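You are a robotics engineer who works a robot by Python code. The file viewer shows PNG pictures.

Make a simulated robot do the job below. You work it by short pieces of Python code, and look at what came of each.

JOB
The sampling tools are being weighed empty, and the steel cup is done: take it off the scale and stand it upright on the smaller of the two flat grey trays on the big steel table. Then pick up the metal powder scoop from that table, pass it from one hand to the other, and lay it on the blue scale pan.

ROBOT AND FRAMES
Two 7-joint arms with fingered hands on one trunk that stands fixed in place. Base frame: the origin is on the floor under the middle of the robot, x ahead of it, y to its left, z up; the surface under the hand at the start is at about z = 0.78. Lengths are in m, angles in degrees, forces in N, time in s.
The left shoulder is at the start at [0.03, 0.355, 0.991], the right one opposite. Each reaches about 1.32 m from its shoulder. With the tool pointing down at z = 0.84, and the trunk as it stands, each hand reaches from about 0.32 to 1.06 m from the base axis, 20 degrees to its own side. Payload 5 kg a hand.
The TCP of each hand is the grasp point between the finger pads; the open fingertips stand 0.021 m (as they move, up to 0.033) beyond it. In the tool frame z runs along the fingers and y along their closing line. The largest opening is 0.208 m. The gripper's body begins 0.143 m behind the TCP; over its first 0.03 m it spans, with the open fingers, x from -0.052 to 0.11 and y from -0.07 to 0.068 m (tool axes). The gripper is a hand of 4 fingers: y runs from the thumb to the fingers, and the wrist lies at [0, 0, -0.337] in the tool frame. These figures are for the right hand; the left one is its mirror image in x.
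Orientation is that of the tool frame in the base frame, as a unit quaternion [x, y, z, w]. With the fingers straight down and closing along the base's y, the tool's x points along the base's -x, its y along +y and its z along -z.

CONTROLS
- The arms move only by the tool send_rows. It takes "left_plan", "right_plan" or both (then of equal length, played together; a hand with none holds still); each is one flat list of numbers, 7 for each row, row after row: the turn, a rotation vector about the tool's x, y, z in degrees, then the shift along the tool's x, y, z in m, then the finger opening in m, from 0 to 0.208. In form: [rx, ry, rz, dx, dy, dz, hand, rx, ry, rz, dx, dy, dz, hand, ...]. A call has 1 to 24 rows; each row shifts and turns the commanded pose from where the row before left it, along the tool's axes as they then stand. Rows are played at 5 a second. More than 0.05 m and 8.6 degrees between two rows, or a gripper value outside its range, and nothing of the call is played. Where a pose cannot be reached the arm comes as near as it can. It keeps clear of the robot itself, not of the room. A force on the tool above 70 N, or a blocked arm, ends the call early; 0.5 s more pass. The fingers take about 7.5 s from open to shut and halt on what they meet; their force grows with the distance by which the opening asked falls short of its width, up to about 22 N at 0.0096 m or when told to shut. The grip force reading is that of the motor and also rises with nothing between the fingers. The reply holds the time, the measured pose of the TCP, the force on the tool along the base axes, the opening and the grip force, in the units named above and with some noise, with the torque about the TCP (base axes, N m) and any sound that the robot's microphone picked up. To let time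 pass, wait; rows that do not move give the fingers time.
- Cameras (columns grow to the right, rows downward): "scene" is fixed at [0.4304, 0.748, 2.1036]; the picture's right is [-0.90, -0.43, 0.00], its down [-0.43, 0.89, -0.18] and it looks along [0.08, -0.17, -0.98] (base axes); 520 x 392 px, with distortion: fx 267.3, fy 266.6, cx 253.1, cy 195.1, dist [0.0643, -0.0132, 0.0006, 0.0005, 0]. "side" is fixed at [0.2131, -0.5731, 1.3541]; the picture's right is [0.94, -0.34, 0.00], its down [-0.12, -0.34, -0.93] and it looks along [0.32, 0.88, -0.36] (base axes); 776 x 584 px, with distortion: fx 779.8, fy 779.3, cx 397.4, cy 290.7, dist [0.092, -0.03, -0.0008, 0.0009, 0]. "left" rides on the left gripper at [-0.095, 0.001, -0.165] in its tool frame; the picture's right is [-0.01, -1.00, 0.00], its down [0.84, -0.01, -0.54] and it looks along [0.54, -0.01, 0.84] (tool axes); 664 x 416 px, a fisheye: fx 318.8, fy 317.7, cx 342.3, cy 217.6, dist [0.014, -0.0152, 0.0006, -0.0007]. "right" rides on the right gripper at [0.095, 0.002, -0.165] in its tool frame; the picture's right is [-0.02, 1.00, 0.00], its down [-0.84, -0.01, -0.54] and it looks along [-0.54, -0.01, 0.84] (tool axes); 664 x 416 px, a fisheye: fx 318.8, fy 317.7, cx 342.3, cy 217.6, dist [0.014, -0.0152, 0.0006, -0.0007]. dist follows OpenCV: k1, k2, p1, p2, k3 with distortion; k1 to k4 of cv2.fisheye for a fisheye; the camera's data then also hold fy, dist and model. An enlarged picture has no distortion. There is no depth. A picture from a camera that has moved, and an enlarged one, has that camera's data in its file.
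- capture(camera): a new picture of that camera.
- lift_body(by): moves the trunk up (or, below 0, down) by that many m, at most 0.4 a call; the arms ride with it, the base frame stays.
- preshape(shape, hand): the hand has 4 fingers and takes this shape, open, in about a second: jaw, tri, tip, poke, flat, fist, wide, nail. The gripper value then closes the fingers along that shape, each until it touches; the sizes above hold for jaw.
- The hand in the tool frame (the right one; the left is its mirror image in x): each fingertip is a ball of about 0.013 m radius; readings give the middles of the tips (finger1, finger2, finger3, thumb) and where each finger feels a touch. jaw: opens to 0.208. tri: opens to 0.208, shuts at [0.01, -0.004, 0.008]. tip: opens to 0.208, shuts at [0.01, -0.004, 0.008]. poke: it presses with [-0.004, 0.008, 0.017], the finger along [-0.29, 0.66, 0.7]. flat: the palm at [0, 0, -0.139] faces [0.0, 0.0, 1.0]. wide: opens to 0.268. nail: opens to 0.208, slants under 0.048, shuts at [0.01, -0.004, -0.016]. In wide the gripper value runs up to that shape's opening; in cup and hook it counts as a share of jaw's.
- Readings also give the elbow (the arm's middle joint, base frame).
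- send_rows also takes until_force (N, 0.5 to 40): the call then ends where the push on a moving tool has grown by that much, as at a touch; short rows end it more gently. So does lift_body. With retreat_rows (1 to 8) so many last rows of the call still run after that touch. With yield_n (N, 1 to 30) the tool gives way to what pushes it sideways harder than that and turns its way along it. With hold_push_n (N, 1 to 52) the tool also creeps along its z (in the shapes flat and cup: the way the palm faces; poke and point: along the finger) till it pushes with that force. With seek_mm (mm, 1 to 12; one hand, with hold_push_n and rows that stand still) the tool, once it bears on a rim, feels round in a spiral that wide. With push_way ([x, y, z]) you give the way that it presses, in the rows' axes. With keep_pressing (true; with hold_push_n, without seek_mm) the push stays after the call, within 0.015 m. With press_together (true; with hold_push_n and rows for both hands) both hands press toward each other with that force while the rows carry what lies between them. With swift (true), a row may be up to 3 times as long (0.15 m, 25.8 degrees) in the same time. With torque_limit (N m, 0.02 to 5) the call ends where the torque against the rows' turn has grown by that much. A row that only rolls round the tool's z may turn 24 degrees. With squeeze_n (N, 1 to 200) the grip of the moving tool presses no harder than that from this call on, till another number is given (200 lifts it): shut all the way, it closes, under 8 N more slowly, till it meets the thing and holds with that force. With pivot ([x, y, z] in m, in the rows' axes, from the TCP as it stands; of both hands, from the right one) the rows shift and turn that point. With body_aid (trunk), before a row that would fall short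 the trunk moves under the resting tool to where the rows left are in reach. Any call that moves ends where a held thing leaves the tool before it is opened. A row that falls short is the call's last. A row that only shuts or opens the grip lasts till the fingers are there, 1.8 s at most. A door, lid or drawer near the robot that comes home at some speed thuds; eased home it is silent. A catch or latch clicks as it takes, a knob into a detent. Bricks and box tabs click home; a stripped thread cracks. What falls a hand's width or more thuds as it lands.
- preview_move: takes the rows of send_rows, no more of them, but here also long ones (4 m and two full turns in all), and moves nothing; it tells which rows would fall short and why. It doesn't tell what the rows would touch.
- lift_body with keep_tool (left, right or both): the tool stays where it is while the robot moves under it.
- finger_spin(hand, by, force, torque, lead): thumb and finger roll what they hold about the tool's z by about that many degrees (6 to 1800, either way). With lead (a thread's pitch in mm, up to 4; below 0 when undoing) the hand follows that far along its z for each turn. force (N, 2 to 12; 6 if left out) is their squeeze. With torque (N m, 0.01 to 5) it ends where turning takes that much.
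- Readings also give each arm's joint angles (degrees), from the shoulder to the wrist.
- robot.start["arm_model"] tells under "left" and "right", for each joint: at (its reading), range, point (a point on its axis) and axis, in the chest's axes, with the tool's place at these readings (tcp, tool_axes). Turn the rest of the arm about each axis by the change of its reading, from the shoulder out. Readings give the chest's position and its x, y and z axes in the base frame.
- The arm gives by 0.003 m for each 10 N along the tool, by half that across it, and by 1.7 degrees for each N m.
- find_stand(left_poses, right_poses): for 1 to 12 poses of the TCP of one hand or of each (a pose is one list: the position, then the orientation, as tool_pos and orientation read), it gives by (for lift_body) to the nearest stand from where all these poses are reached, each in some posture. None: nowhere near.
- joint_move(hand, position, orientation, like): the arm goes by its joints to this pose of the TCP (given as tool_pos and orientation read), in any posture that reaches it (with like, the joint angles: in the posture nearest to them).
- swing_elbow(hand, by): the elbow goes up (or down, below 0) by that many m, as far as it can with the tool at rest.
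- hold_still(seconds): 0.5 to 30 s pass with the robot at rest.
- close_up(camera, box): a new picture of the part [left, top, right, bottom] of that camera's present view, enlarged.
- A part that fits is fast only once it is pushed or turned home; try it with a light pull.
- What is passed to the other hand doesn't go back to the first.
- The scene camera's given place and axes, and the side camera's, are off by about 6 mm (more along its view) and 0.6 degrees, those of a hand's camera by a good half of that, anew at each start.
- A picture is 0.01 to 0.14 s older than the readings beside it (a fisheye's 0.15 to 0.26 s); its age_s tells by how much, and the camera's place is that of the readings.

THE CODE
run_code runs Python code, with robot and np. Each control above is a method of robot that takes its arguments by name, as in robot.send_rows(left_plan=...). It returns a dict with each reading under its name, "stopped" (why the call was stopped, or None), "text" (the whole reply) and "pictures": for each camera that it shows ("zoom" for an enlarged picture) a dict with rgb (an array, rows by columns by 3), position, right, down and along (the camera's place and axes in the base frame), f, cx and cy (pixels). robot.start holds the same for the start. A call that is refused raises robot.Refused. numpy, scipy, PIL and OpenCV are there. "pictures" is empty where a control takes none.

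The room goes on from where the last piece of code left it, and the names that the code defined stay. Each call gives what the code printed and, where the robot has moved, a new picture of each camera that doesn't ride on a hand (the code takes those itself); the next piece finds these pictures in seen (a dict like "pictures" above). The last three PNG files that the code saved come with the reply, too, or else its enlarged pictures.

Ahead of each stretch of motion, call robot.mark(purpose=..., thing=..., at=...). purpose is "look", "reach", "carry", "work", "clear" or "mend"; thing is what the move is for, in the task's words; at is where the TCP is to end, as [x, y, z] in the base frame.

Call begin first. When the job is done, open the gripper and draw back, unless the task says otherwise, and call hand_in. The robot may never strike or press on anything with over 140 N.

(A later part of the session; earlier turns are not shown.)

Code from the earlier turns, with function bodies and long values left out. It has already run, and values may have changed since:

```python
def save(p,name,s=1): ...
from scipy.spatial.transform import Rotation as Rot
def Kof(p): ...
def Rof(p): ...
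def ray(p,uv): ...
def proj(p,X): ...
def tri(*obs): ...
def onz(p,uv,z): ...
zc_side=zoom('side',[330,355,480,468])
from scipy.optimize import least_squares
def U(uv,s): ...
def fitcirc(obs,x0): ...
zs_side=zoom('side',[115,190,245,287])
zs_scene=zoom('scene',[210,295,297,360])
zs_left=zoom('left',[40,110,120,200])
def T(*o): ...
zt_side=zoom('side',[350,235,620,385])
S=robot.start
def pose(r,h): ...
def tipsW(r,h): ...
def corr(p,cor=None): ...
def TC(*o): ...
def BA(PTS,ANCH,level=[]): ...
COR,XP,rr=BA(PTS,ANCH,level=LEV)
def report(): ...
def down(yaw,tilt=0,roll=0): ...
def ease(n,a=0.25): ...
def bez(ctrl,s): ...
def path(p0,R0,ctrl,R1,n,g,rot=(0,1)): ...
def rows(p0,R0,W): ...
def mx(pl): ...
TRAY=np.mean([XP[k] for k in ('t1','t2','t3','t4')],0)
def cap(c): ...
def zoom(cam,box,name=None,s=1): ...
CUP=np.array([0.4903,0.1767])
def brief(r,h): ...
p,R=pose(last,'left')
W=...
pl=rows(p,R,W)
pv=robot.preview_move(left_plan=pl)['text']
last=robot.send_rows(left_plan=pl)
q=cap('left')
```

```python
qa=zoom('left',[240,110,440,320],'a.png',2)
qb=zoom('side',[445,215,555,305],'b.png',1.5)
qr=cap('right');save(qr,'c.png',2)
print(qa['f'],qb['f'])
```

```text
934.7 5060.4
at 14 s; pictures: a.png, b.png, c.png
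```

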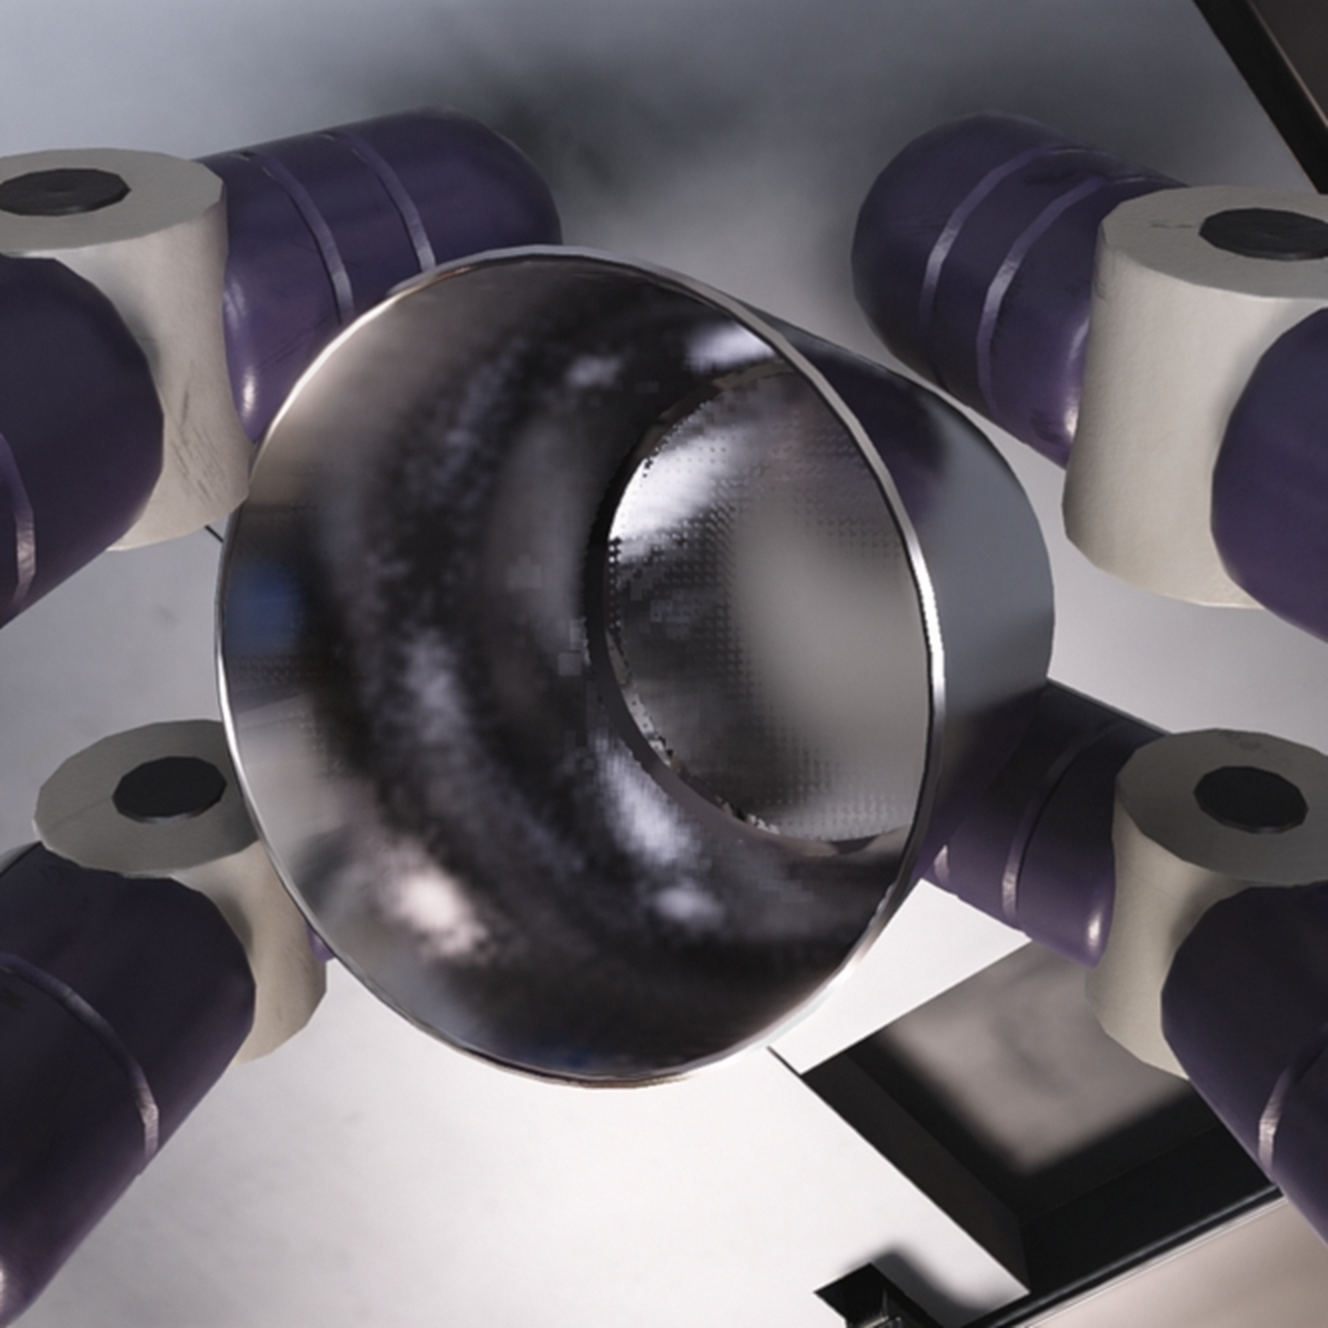

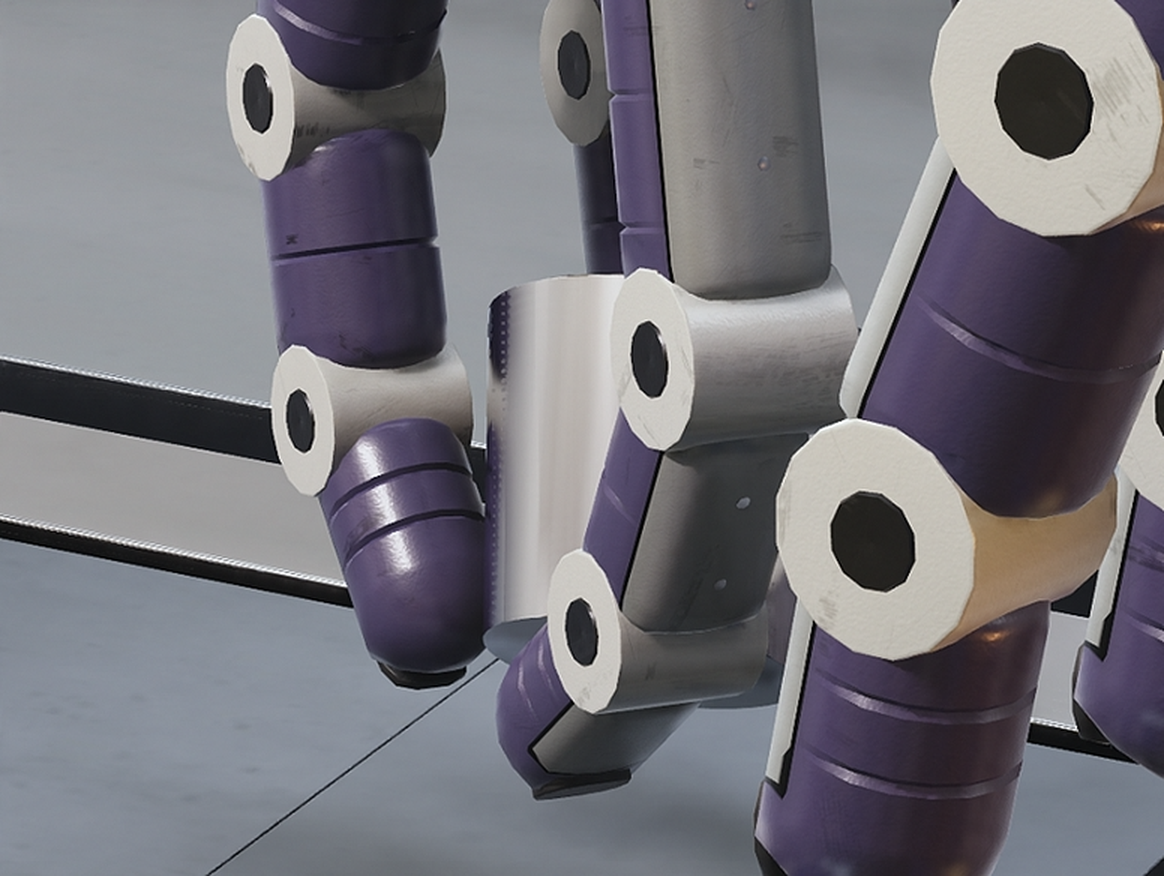

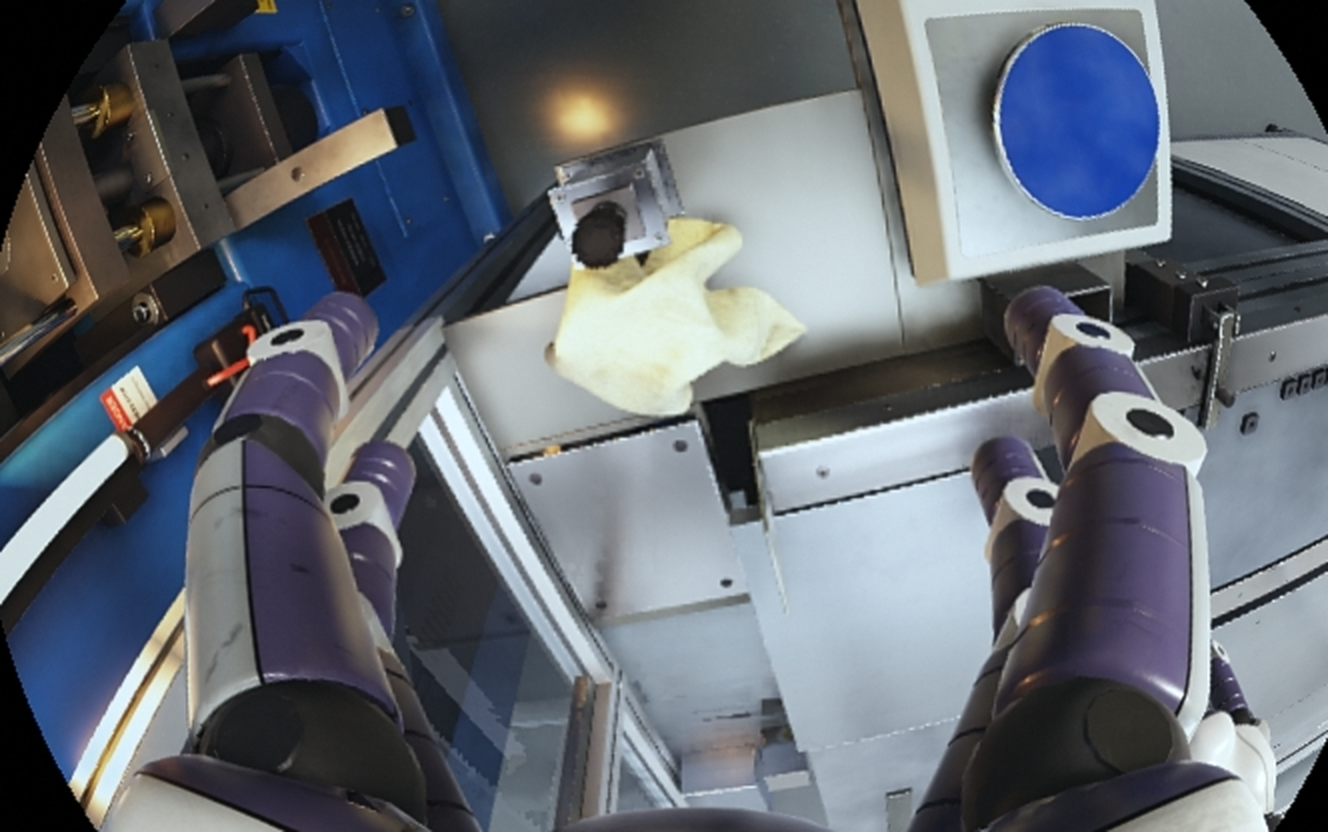

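```python
def circ(c,a,r,n=720):
    a=a/np.linalg.norm(a);u=np.cross(a,[1,0,0.01]);u/=np.linalg.norm(u);v=np.cross(a,u);t=np.linspace(0,2*np.pi,n)
    return c+r*(np.outer(np.cos(t),u)+np.outer(np.sin(t),v))
def fitcup(rims,bots,x0):
    def res(x):
        a=np.array([x[3],x[4],1]);a/=np.linalg.norm(a);out=[]
        for obs,c,r in ((rims,x[:3],0.0343),(bots,x[:3]-0.0556*a,x[5])):
            C=circ(c,a,r,2000)
            for p,s,pts in obs:
                pc=corr(p)
                for uv in pts:
                    o,d=ray(pc,U(uv,s));X=o+d*((c-o)@a)/(d@a)
                    out.append(np.sign(np.linalg.norm(X-c)-r)*np.min(np.linalg.norm(np.cross(C-o,d),axis=1))*(1 if p['cam']!='side' else .4))
        return np.array(out)*1000
    r=least_squares(res,x0,diff_step=1e-3,x_scale=[.01,.01,.01,.2,.2,.01]);a=np.array([r.x[3],r.x[4],1]);a/=np.linalg.norm(a)
    return r.x[:3],a,r.x[5],r.fun.round(1)
c,a,rb,e=fitcup([(qa,2,[(550,244),(380,299),(262,440),(216,610),(240,790),(330,955),(470,1060),(610,1088),(780,1042),(900,905),(944,690),(915,525),(830,385),(700,281)]),(qb,1.5,[(490,305),(560,277),(600,274)])],
 [(qa,2,[(1054,610),(1030,500),(970,422),(1048,678)]),(qb,1.5,[(484,640),(520,619),(730,708)])],[0.785,0.485,0.97,0.4,0.6,0.027])
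print(c,a,rb,e,np.degrees(np.arccos(a[2])))
p,R=pose(last,'left')
cb=c-0.0556*a
print('rim rel',c-p,'bottom rel',cb-p);B=circ(cb,a,rb);print('lowest',B[np.argmin(B[:,2])]-p)
print(tipsW(last,'left')-p)
print(onz(corr(zc_side),U((565,624),1.5),0.8741)-[0.4898,0.176,0])
```

```text
[0.7874 0.4893 0.9584] [0.3521 0.4641 0.8128] 0.025728388997341346 [ 0.1 -0.1 -0.3  0.1  0.1  0.2  0.  -0.3  0.   0.  -0.2  0.1 -0.1 -0.
 -0.3 -0.1 -0.1 -0.1  0.1 -0.   0.1 -0.1  0.1 -0.1] 35.63029485885398
rim rel [0.0123 0.0166 0.0368] bottom rel [-0.0073 -0.0092 -0.0084]
lowest [ 0.0054  0.0074 -0.0234]
[[ 0.0294  0.019  -0.0063]
 [-0.0282  0.0178 -0.0058]
 [-0.029  -0.0189 -0.0057]
 [ 0.0298 -0.0212 -0.0071]]
[-0.0081 -0.024   0.8741]
at 14 s; pictures: none, as the robot has not moved
```

```python
r=robot.capture(camera='left');print(r['text'])
qa2=zoom('left',[240,110,440,320],'a.png',2)
print(qa['position'],qa2['position'])
```

```text
taken
[0.8707 0.4729 1.0854] [0.8707 0.4729 1.0854]
at 14 s; pictures: a.png
```

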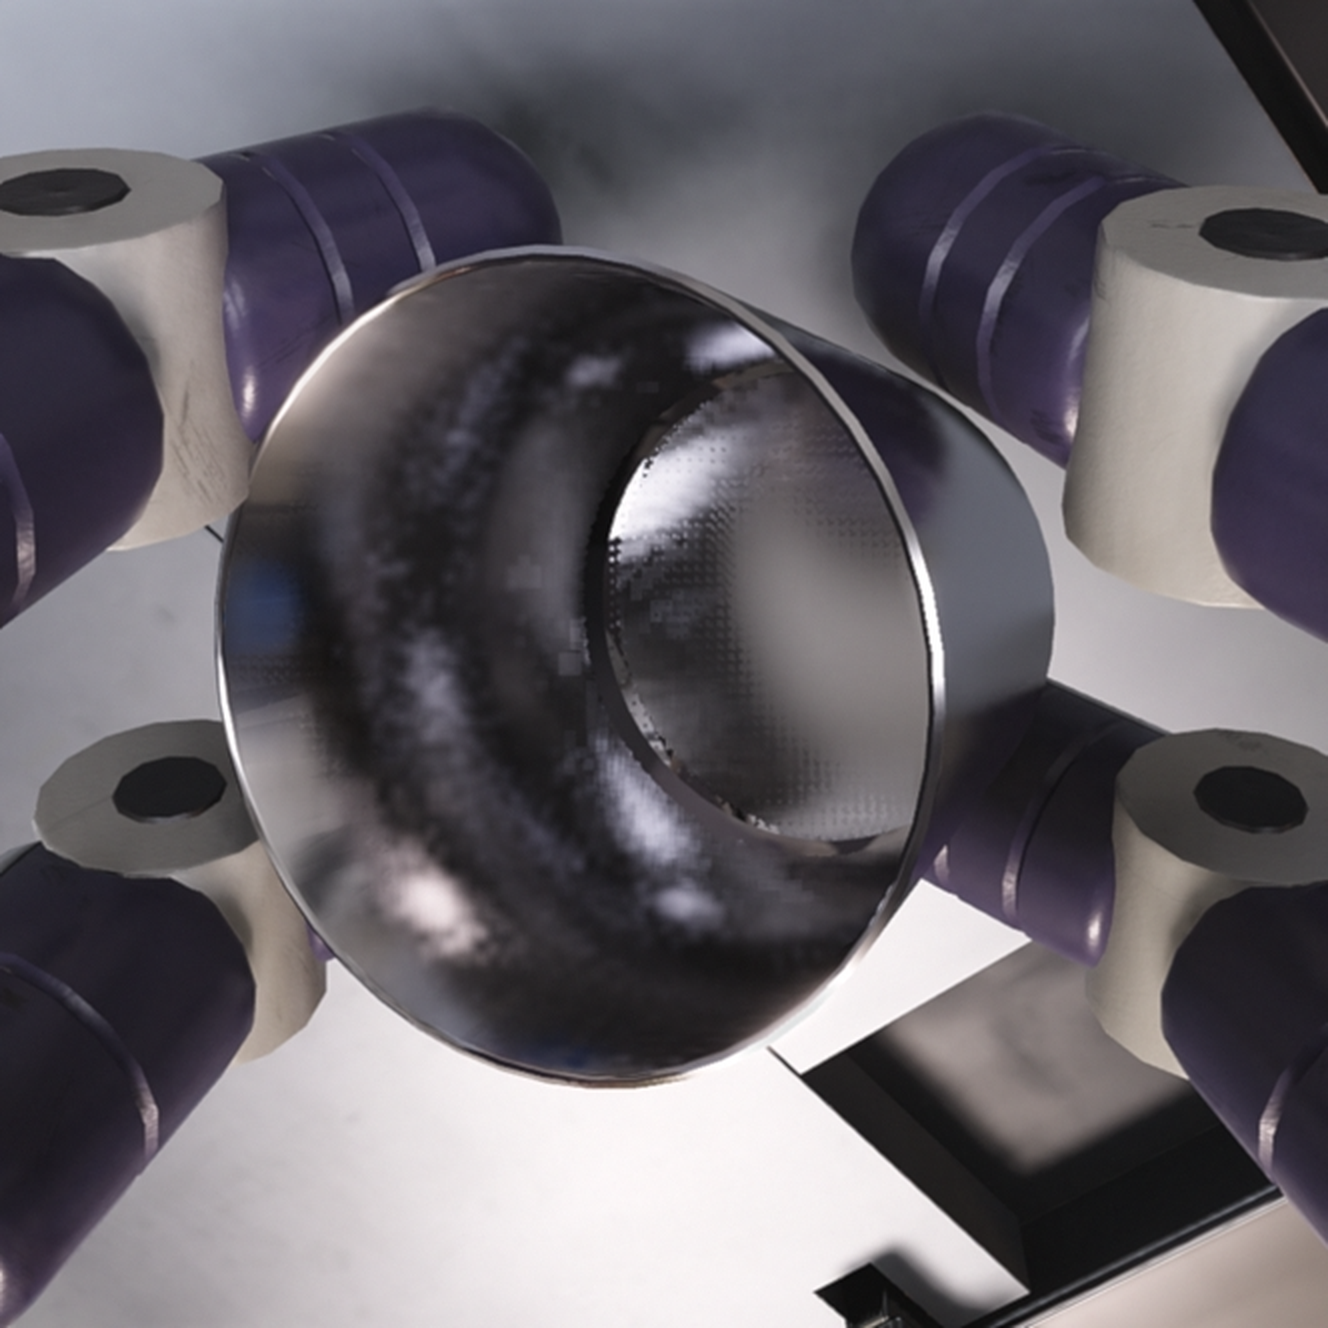

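```python
CT={}
for h in ('left','right'):
    p0,R0=pose(S,h);pc=S['pictures'][h];CT[h]=(R0.inv().apply(pc['position']-p0),R0.inv()*Rot.from_matrix(Rof(pc)))
def now(h):
    pc=cap(h);R=Rot.from_matrix(Rof(pc))*CT[h][1].inv();return pc['position']-R.apply(CT[h][0]),R
p,R=now('left');print(p,R.as_quat(),CT['left'][0])
low=B[np.argmin(B[:,2])];az=np.array([a[0],a[1],0]);az/=np.linalg.norm(az)
dR=Rot.from_rotvec(np.cross(az,[0,0,1])*np.radians(3))
low2=np.r_[TRAY[:2]+0.022*az[:2],0.8655]
p1=low2+dR.apply(p-low);R1=dR*R
print(p1,p1+R1.apply(last['left_fingertips']),dR.apply(a))
W=path(p,R,[p1+[0,0,0.012],p1],R1,10,0.027,rot=(0,0.7))
robot.mark(purpose='mend',thing='steel cup',at=list(map(float,p1)))
last=robot.send_rows(left_plan=rows(p,R,W),until_force=2.5);brief(last,'left')
qa=zoom('left',[240,110,440,320],'a.png',1.5)
qb=zoom('side',[435,235,565,335],'b.png',1.5)
```

```text
[0.7752 0.4732 0.9226] [0.0007 1.     0.0019 0.    ] [-0.0955  0.0004 -0.1628]
[0.7838 0.4832 0.8894] [[0.8133 0.5025 0.8848]
 [0.7557 0.5012 0.8833]
 [0.7551 0.4645 0.882 ]
 [0.8139 0.4623 0.8825]] [0.3259 0.4296 0.8422]
stopped: stopped in row 1 (left hand): the held thing left the tool; the commanded pose is now the measured one
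time_s: 14.1
left_tool_pos: [0.7747, 0.474, 0.9217]
left_orientation: [0.002, 1.0, 0.002, 0.0]
left_force: [-0.5, -0.2, -0.2]
left_moment: [-0.01, 0.03, -0.02]
left_grip_width: 0.0269
left_finger_force: 0.1
left_shape: jaw
left_fingertips: [[-0.0286, 0.0268, 0.0077], [0.029, 0.026, 0.0078], [0.0294, -0.0262, 0.0085], [-0.0294, -0.0261, 0.0087]]
left_touch: [[-0.0244, 0.0328, -0.0135], -, [0.0234, -0.0272, -0.0064], -]
left_joint angles: [-49.6, 137.2, 59.5, 79.7, -63.3, 92.6, -60.0]
left_elbow: [0.3523, 0.68, 1.2191]
left joints allow a turn about the tool's z of: [110.0, -240.0]
stopped in row 1 (left hand): the held thing left the tool; the commanded pose is now the measured one
at 14 s; pictures: scene, side, a.png, b.png
```

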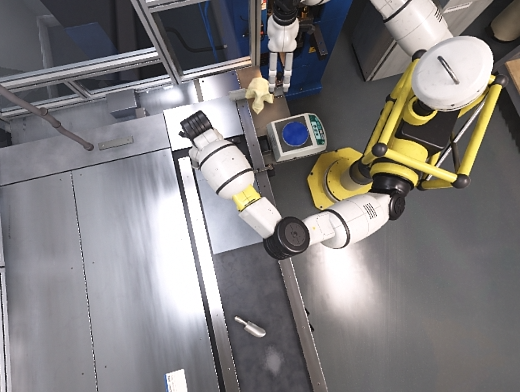

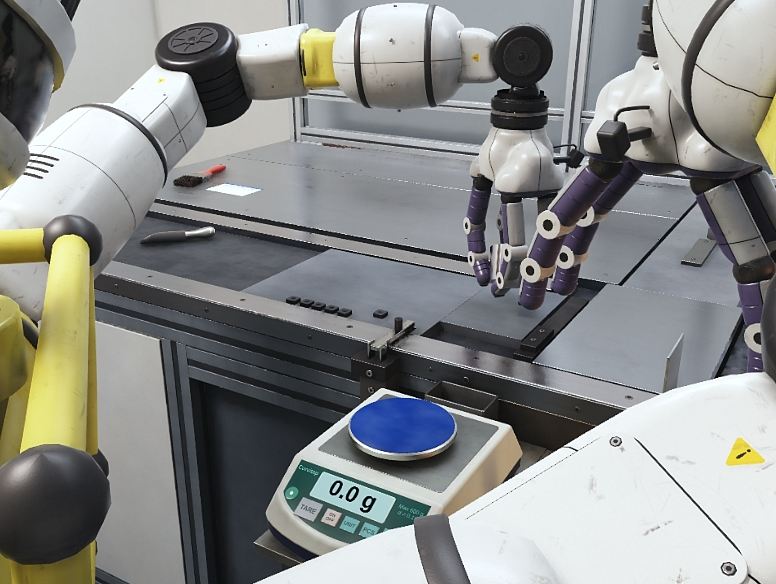

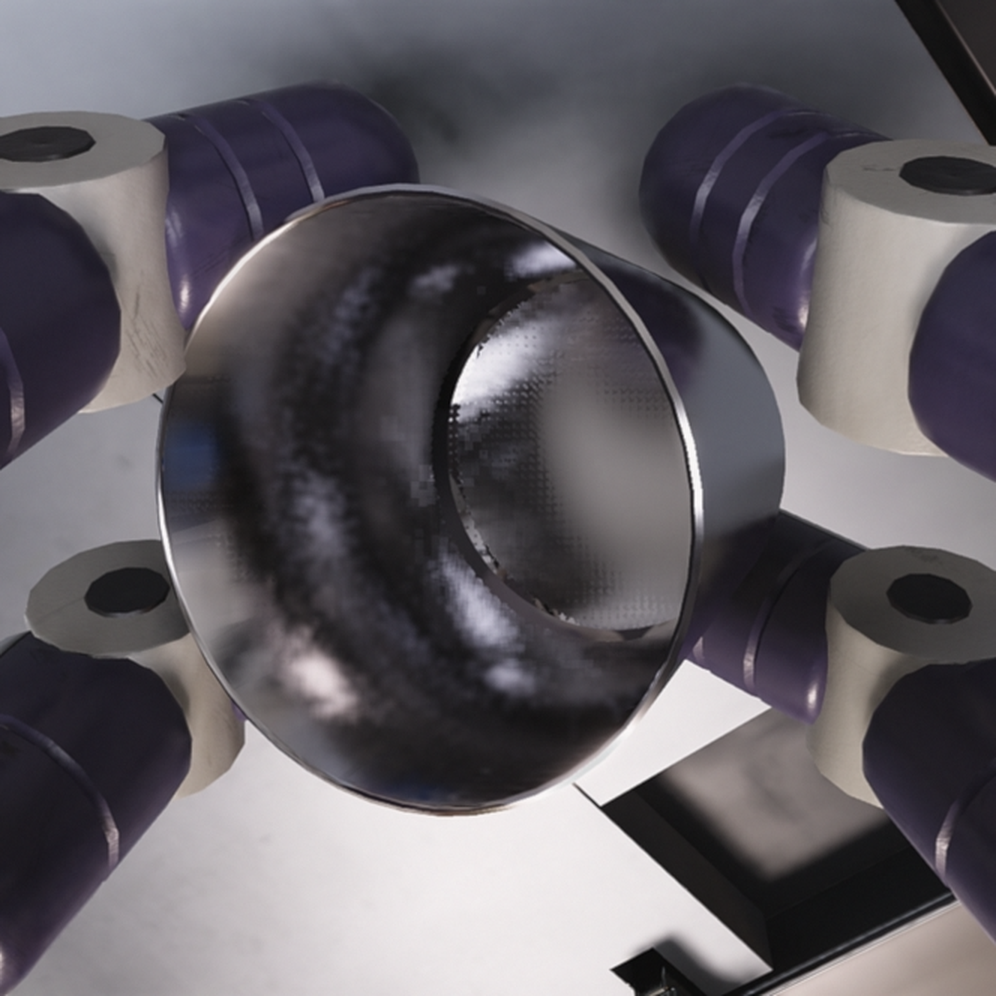

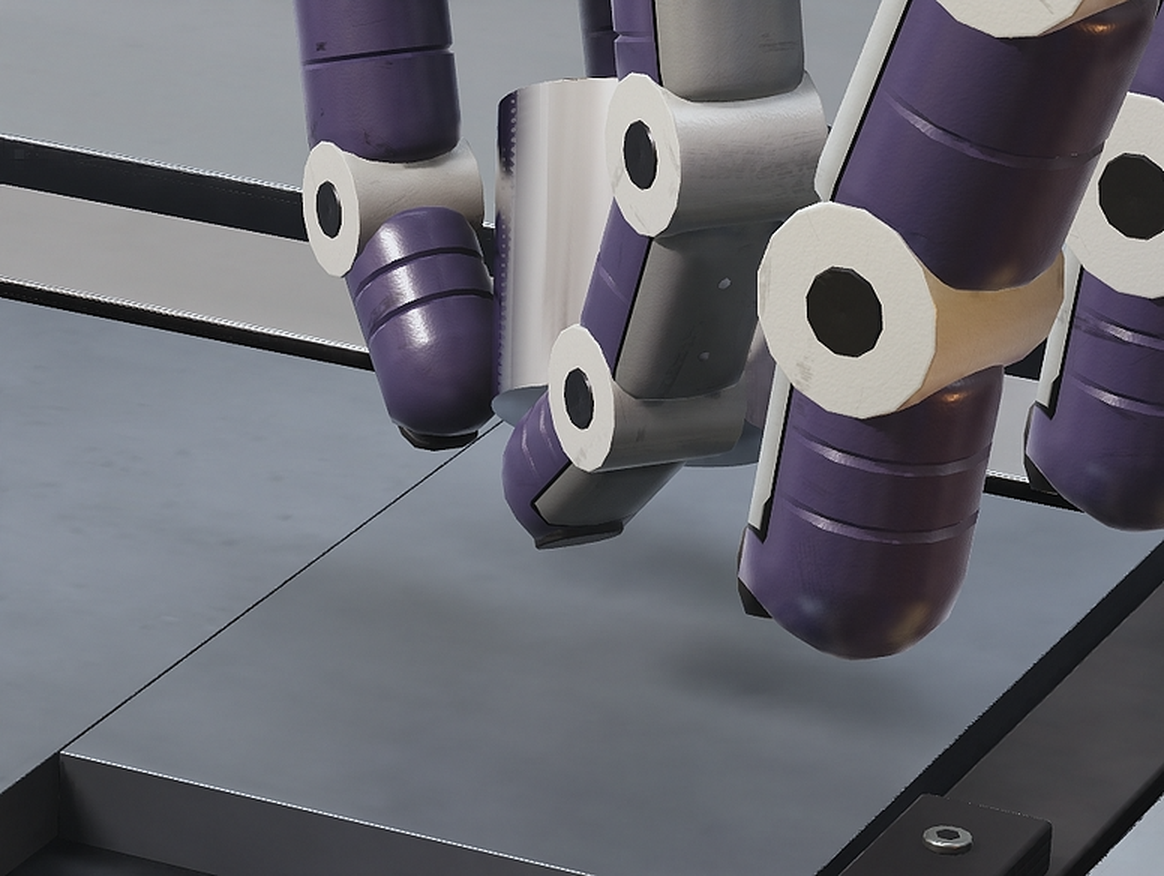

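```python
p,R=pose(last,'left')
dR=Rot.from_rotvec(np.cross(az,[0,0,1])*np.radians(1.5))
low2=np.r_[TRAY[:2]+0.022*az[:2],0.8660]
p1=low2+dR.apply(p-low);R1=dR*R
print(p1,p1+R1.apply(last['left_fingertips']),dR.apply(a))
W=path(p,R,[p1+[0,0,0.012],p1],R1,10,0.027,rot=(0,0.7))
last=robot.send_rows(left_plan=rows(p,R,W),until_force=2.5);brief(last,'left')
qa=zoom('left',[240,110,440,320],'a.png',1.5)
qb=zoom('side',[435,235,565,335],'b.png',1.5)
```

```text
[0.7837 0.4844 0.8892] [[0.8125 0.5113 0.8827]
 [0.7549 0.5107 0.8816]
 [0.7543 0.4586 0.8796]
 [0.8131 0.4584 0.8803]] [0.3391 0.447  0.8278]
stopped: stopped in row 10 (left hand): the force on the tool changed by as much as was asked; the commanded pose now lies on the row's line, as far along as the tool got
time_s: 16.7
left_tool_pos: [0.7835, 0.4825, 0.892]
left_orientation: [0.001, 1.0, 0.011, 0.007]
left_force: [0.0, 0.3, 0.2]
left_moment: [-0.06, 0.03, 0.02]
left_grip_width: 0.0278
left_finger_force: 0.0
left_shape: jaw
left_fingertips: [[-0.0286, 0.0263, 0.008], [0.029, 0.026, 0.0078], [0.0297, -0.026, 0.0078], [-0.0294, -0.0261, 0.0087]]
left_touch: [[-0.0248, 0.0297, -0.0106], -, [0.0331, -0.0247, 0.0147], -]
left_joint angles: [-50.7, 136.9, 57.9, 80.6, -64.9, 89.8, -60.2]
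left_elbow: [0.3571, 0.6797, 1.2117]
left joints allow a turn about the tool's z of: [110.0, -240.0]
stopped in row 10 (left hand): the force on the tool changed by as much as was asked; the commanded pose now lies on the row's line, as far along as the tool got
at 17 s; pictures: scene, side, a.png, b.png
```

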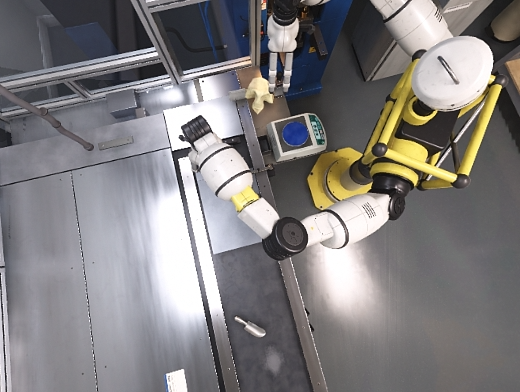

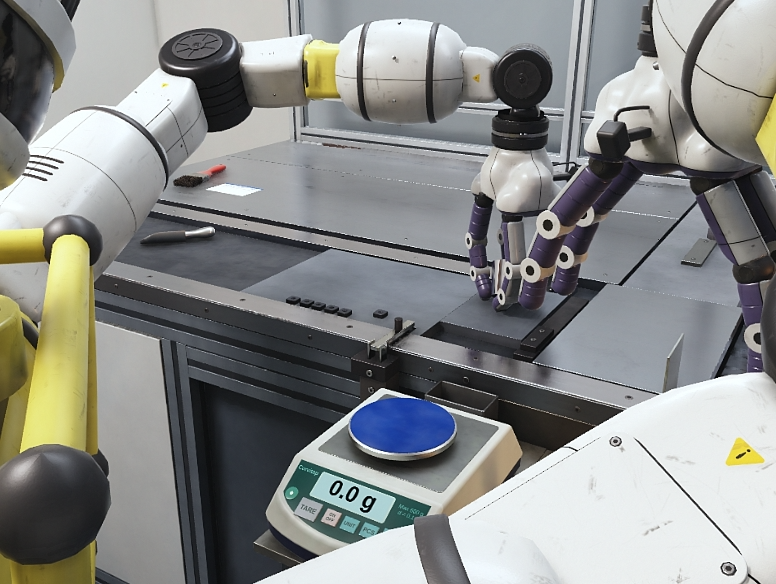

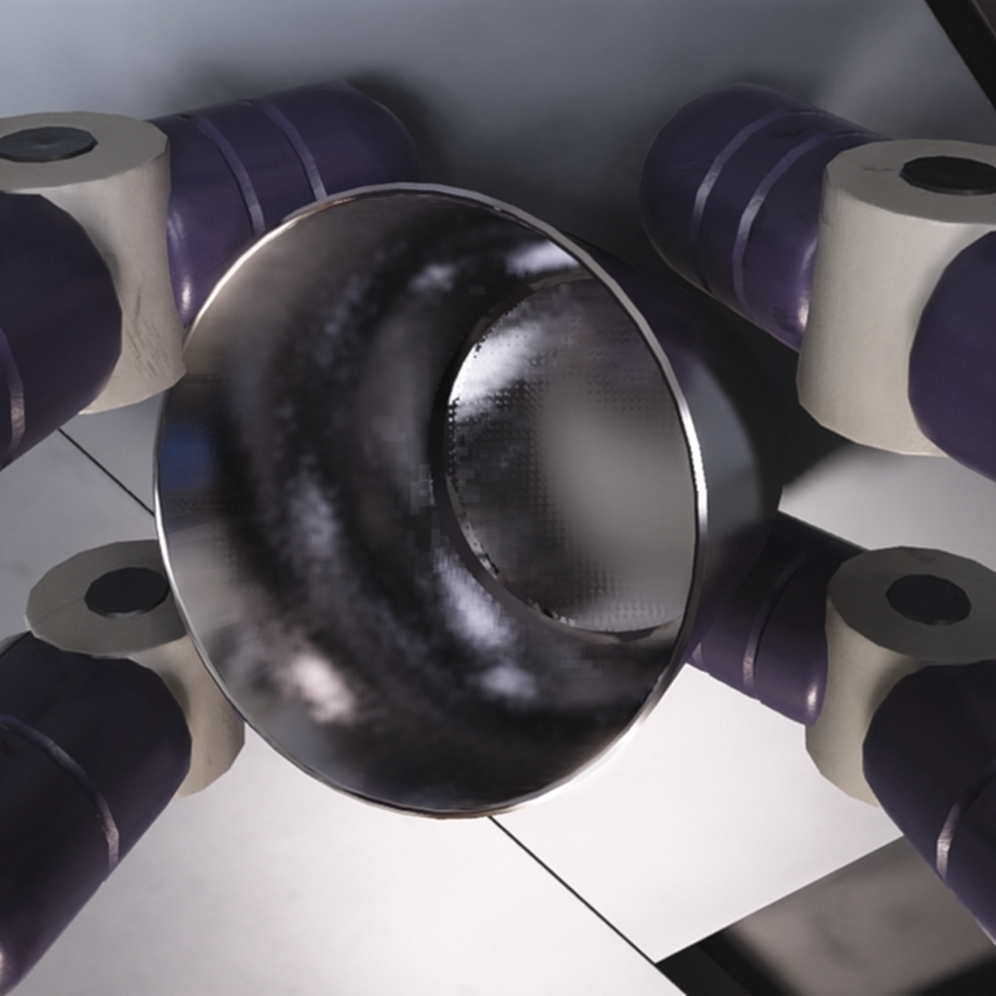

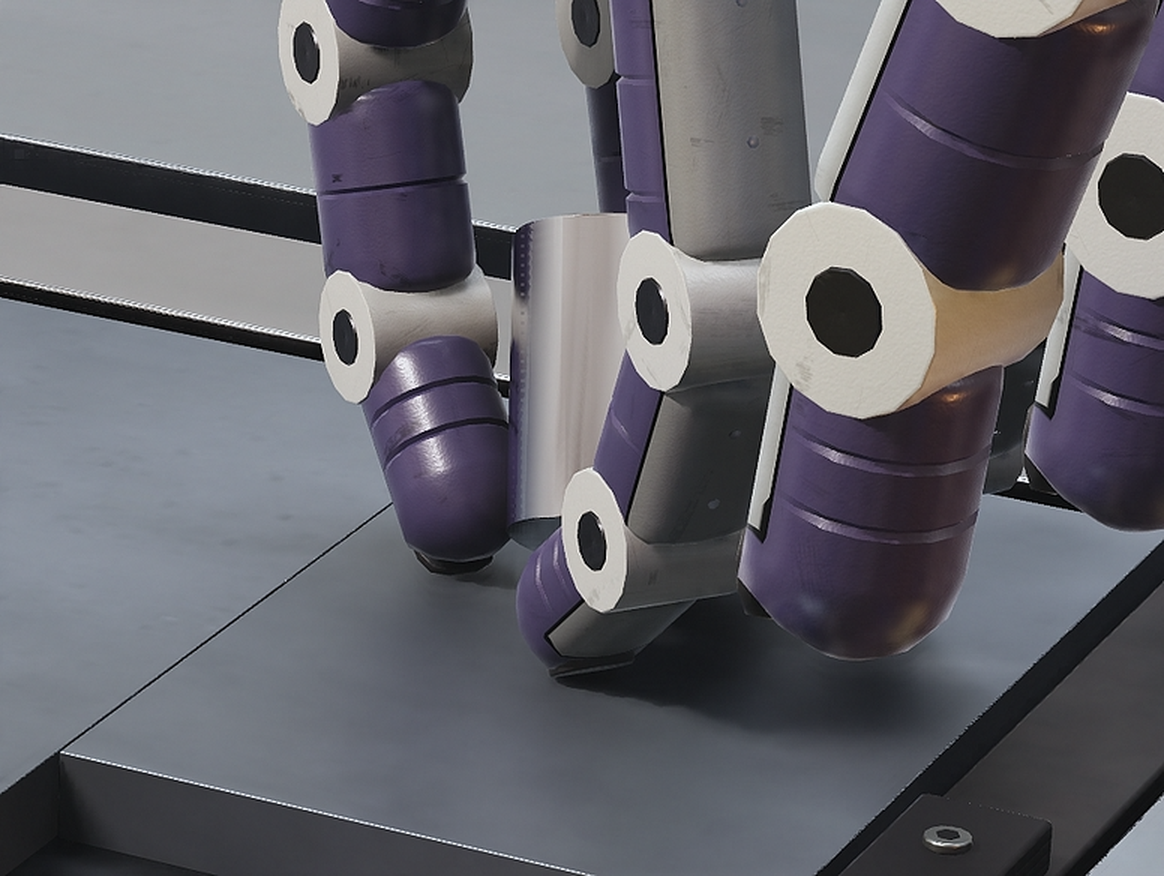

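```python
c,a,rb,e=fitcup([(qa,1.5,[(410,182),(285,223),(192,330),(153,470),(172,595),(245,722),(350,797),(455,819),(585,780),(675,678),(708,515),(687,395),(625,290),(525,210)]),(qb,1.5,[(515,235),(570,215),(605,213)])],
 [(qa,1.5,[(782,460),(779,510)]),(qb,1.5,[(509,532),(540,517)])],[0.795,0.495,0.93,0.4,0.6,0.0257])
print(c,a,rb,e,np.degrees(np.arccos(a[2])))
cb=c-0.0556*a;B=circ(cb,a,0.0257);low=B[np.argmin(B[:,2])];print(low)
print(now('left')[0],tipsW(last,'left'))
tw=tipsW(last,'left')
print(proj(corr(qb),tw)*1.5+.25)
for uv in [(553,679),(634,662)]: print(onz(corr(qb),U(uv,1.5),0.866))
```

```text
[0.7969 0.4991 0.9268] [0.3659 0.4411 0.8195] 0.02520306614756758 [-0.  -0.3 -0.2  0.3  0.2 -0.  -0.4 -0.3 -0.   0.2 -0.1  0.1 -0.1 -0.2
 -0.2  0.1  0.2 -0.1  0.1 -0.2  0.3] 34.96947046749034
[0.79   0.4907 0.8665]
[0.7847 0.4833 0.8898] [[0.8123 0.5089 0.885 ]
 [0.7547 0.5087 0.8844]
 [0.7539 0.4567 0.8832]
 [0.813  0.4565 0.8831]]
[[726.8663 455.3634]
 [453.4198 493.7037]
 [573.0437 598.7338]
 [862.6982 560.7348]]
[0.7527 0.4606 0.866 ]
[0.7705 0.4631 0.866 ]
at 17 s; pictures: none, as the robot has not moved
```

```python
p,R=pose(last,'left')
p1=p+[-0.008,-0.010,0.003]
W=path(p,R,[p1],down(0),16,np.minimum(0.09,0.027+0.004*np.arange(1,17)))
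robot.mark(purpose='mend',thing='steel cup',at=list(map(float,p1)))
last=robot.send_rows(left_plan=rows(p,R,W));brief(last,'left')
qa=zoom('left',[220,80,460,320],'a.png',1.5)
qb=zoom('side',[435,235,565,335],'b.png',1.5)
```

```text
stopped: None
time_s: 20.3
left_tool_pos: [0.7765, 0.4728, 0.8934]
left_orientation: [0.001, 1.0, 0.004, 0.002]
left_force: [0.0, -0.1, 0.3]
left_moment: [-0.02, -0.02, 0.0]
left_grip_width: 0.0891
left_finger_force: 0.1
left_shape: jaw
left_fingertips: [[-0.0285, 0.057, 0.0087], [0.0287, 0.0564, 0.0079], [0.0291, -0.0567, 0.0074], [-0.0293, -0.0568, 0.0081]]
left_joint angles: [-50.2, 136.7, 57.9, 81.5, -63.8, 90.0, -59.5]
left_elbow: [0.3542, 0.683, 1.2124]
left joints allow a turn about the tool's z of: [110.0, -240.0]
at 20 s; pictures: scene, side, a.png, b.png
```

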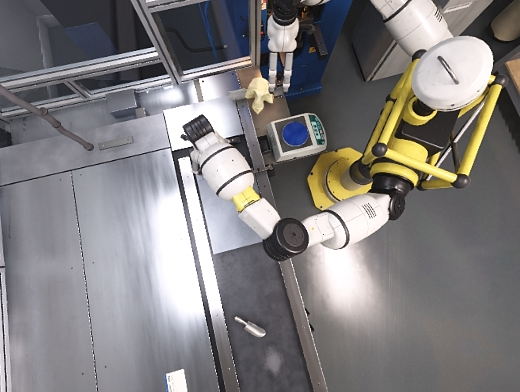

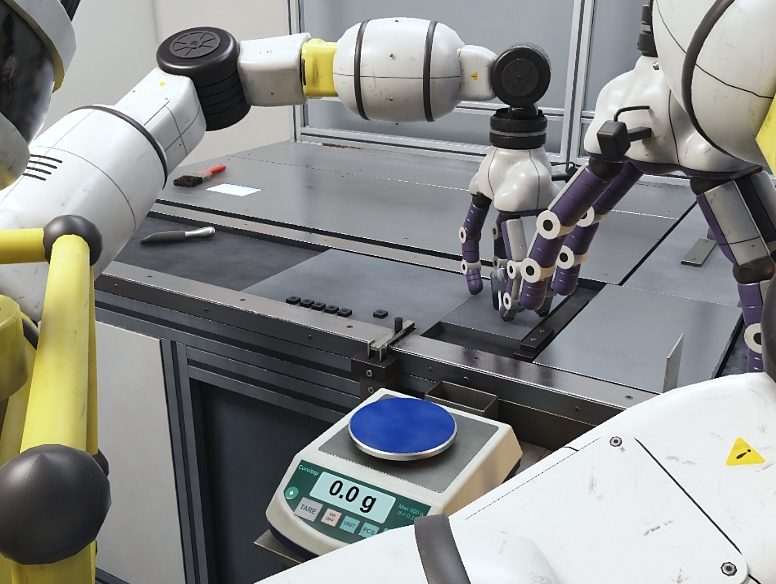

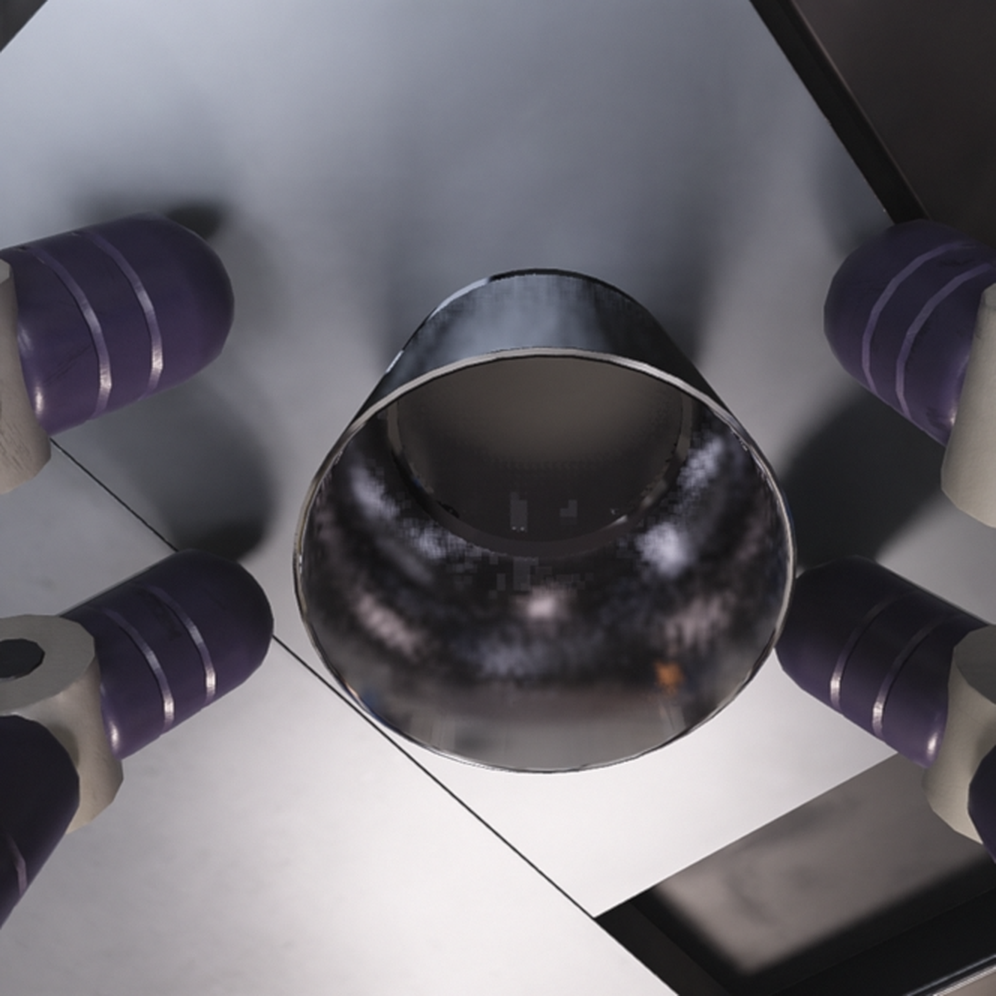

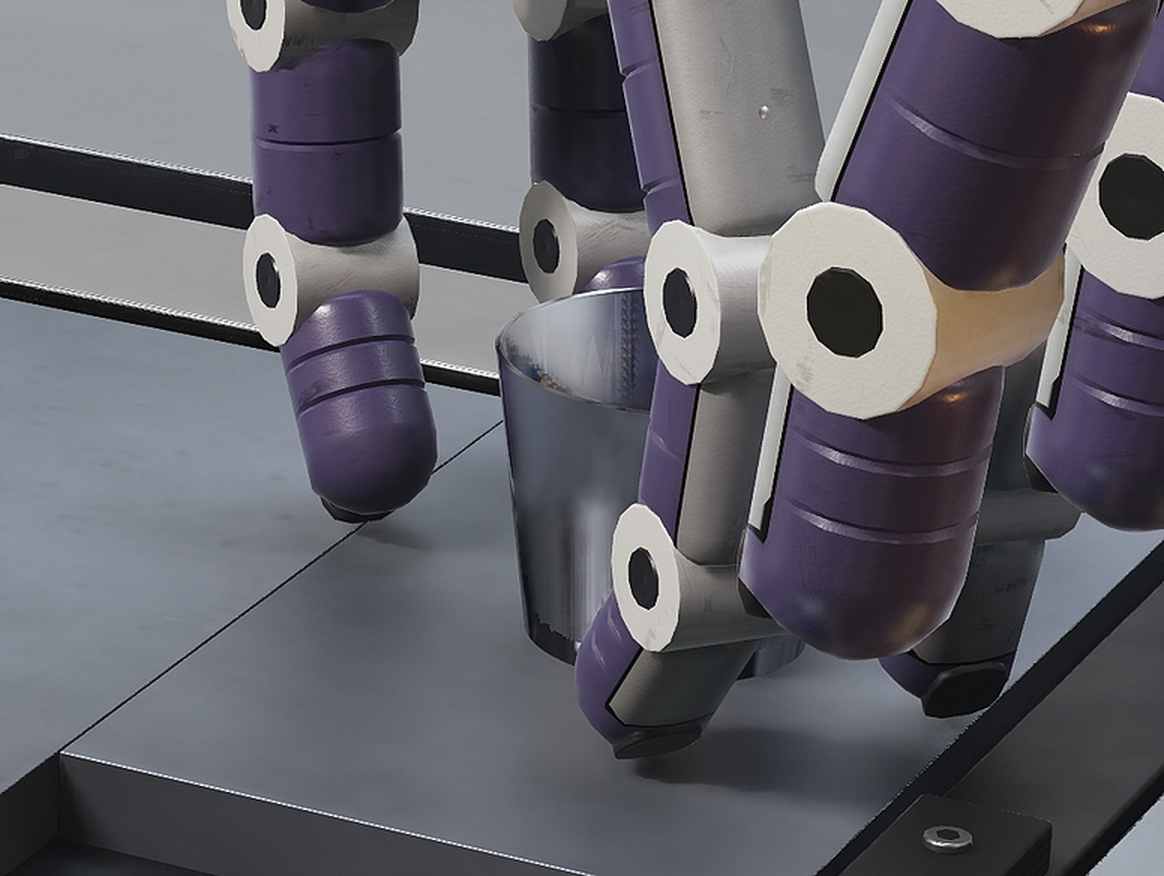

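```python
print(fitcup([(qa,1.5,[(540,347),(293,560),(797,560),(550,773),(360,416),(720,404),(350,700),(740,695)]),(qb,1.5,[(496,346),(630,288),(630,410)])],[(qa,1.5,[(540,268),(450,297),(630,297)])],[0.775,0.473,0.92,0.01,0.01,0.0257]))
def plane(p,s,a,b):
    o,d1=ray(corr(p),U(a,s));_,d2=ray(corr(p),U(b,s));n=np.cross(d1,d2);return o,n/np.linalg.norm(n)
pls=[plane(zs_side,1.5,(622,368),(400,381)),plane(zs_left,2,(806,779),(815,975)),plane(zs_scene,2,(461,319),(612,401))]
d=np.linalg.svd(np.array([n for o,n in pls]))[2][-1];print('rim dir',d)
ax=d*np.sign(d[0]); nrm=np.cross([0,0,1],ax);nrm/=np.linalg.norm(nrm)
mid=(np.array([0.3246,1.0361,0.8769])+np.array([0.3268,1.0752,0.8637]))/2
def onpl(p,s,uv,X0,n):
    o,d=ray(corr(p),U(uv,s));return o+d*((X0-o)@n)/(d@n)
for nm,uv in dict(knobtop=(845,330),knobbot=(845,423),end=(890,378),necktop=(670,370),neckbot=(680,436),bowlbot=(630,455),bowlbot2=(400,476),nosebot=(228,490),nosetop=(226,460),taper=(400,381)).items():
    print(nm,onpl(zs_side,1.5,uv,mid,nrm))
for nm,uv in dict(end=(291,272),k1=(335,260),k2=(305,316),n1=(424,315),n2=(402,356),c1=(461,319),c2=(408,412),tip=(660,481),t1=(612,401),t2=(545,497)).items():
    print(nm,onz(corr(zs_scene),U(uv,2),0.867))
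```

```text
(array([0.7826, 0.4737, 0.9219]), array([-0.0061, -0.0005,  1.    ]), np.float64(0.025748968072058356), array([-0. , -0.2, -0.2, -0.1, -0. ,  0. ,  0.1,  0. , -0. ,  0. , -0.1,
        0.1, -0. , -0. ]))
rim dir [-0.9993  0.0168  0.0322]
knobtop [0.3768 1.0548 0.8759]
knobbot [0.375  1.0548 0.8534]
end [0.3861 1.0546 0.8634]
necktop [0.3365 1.0555 0.8698]
neckbot [0.3373 1.0555 0.8537]
bowlbot [0.3257 1.0557 0.8502]
bowlbot2 [0.2741 1.0565 0.8501]
nosebot [0.2363 1.0572 0.8503]
nosetop [0.2366 1.0571 0.8575]
taper [0.2764 1.0565 0.8727]
end [0.3853 1.0506 0.867 ]
k1 [0.3729 1.0402 0.867 ]
k2 [0.3742 1.0617 0.867 ]
n1 [0.3361 1.0428 0.867 ]
n2 [0.3372 1.0585 0.867 ]
c1 [0.3236 1.0383 0.867 ]
c2 [0.3271 1.0743 0.867 ]
tip [0.2368 1.0558 0.867 ]
t1 [0.2634 1.0394 0.867 ]
t2 [0.2712 1.0783 0.867 ]
at 20 s; pictures: none, as the robot has not moved
```

```python
zz=zoom('side',[130,210,226,260]);im=np.asarray(zz['rgb']).astype(float);save(np.clip((im/255)**0.6*255*1.2,0,255),'a.png',2)
print(proj(cap('left'),[0.31,1.055,0.86]),proj(cap('right'),[0.31,1.055,0.86]))
# rail wall: top edge at z=0.867, base line
X1=onz(corr(zs_side),U((300,188),1.5),0.8668);X2=onz(corr(zs_side),U((1000,324),1.5),0.8668);n=np.cross(X2-X1,[0,0,1]);n/=np.linalg.norm(n)
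for uv in [(0,186),(400,268),(700,329),(1100,406)]: print(onpl(zs_side,1.5,uv,X1,n))
print(onpl(zt_side,2,(520,706),XP['t2'],np.cross(XP['t3']-XP['t2'],[0,0,1])))
u=proj(cap('left'),[0.31,1.055,0.86])[0]
zl3=zoom('left',[max(0,u[0]-25),u[1]-25,u[0]+25,min(416,u[1]+25)],'b.png',2)
```

```text
[[ 76.9236 380.5662]] [[724.2447 206.6125]]
[0.1921 1.3422 0.8512]
[0.2859 1.2319 0.8506]
[0.3519 1.1543 0.8504]
[0.4346 1.0569 0.8511]
[0.6548 0.4587 0.8485]
at 20 s; pictures: a.png, b.png
```

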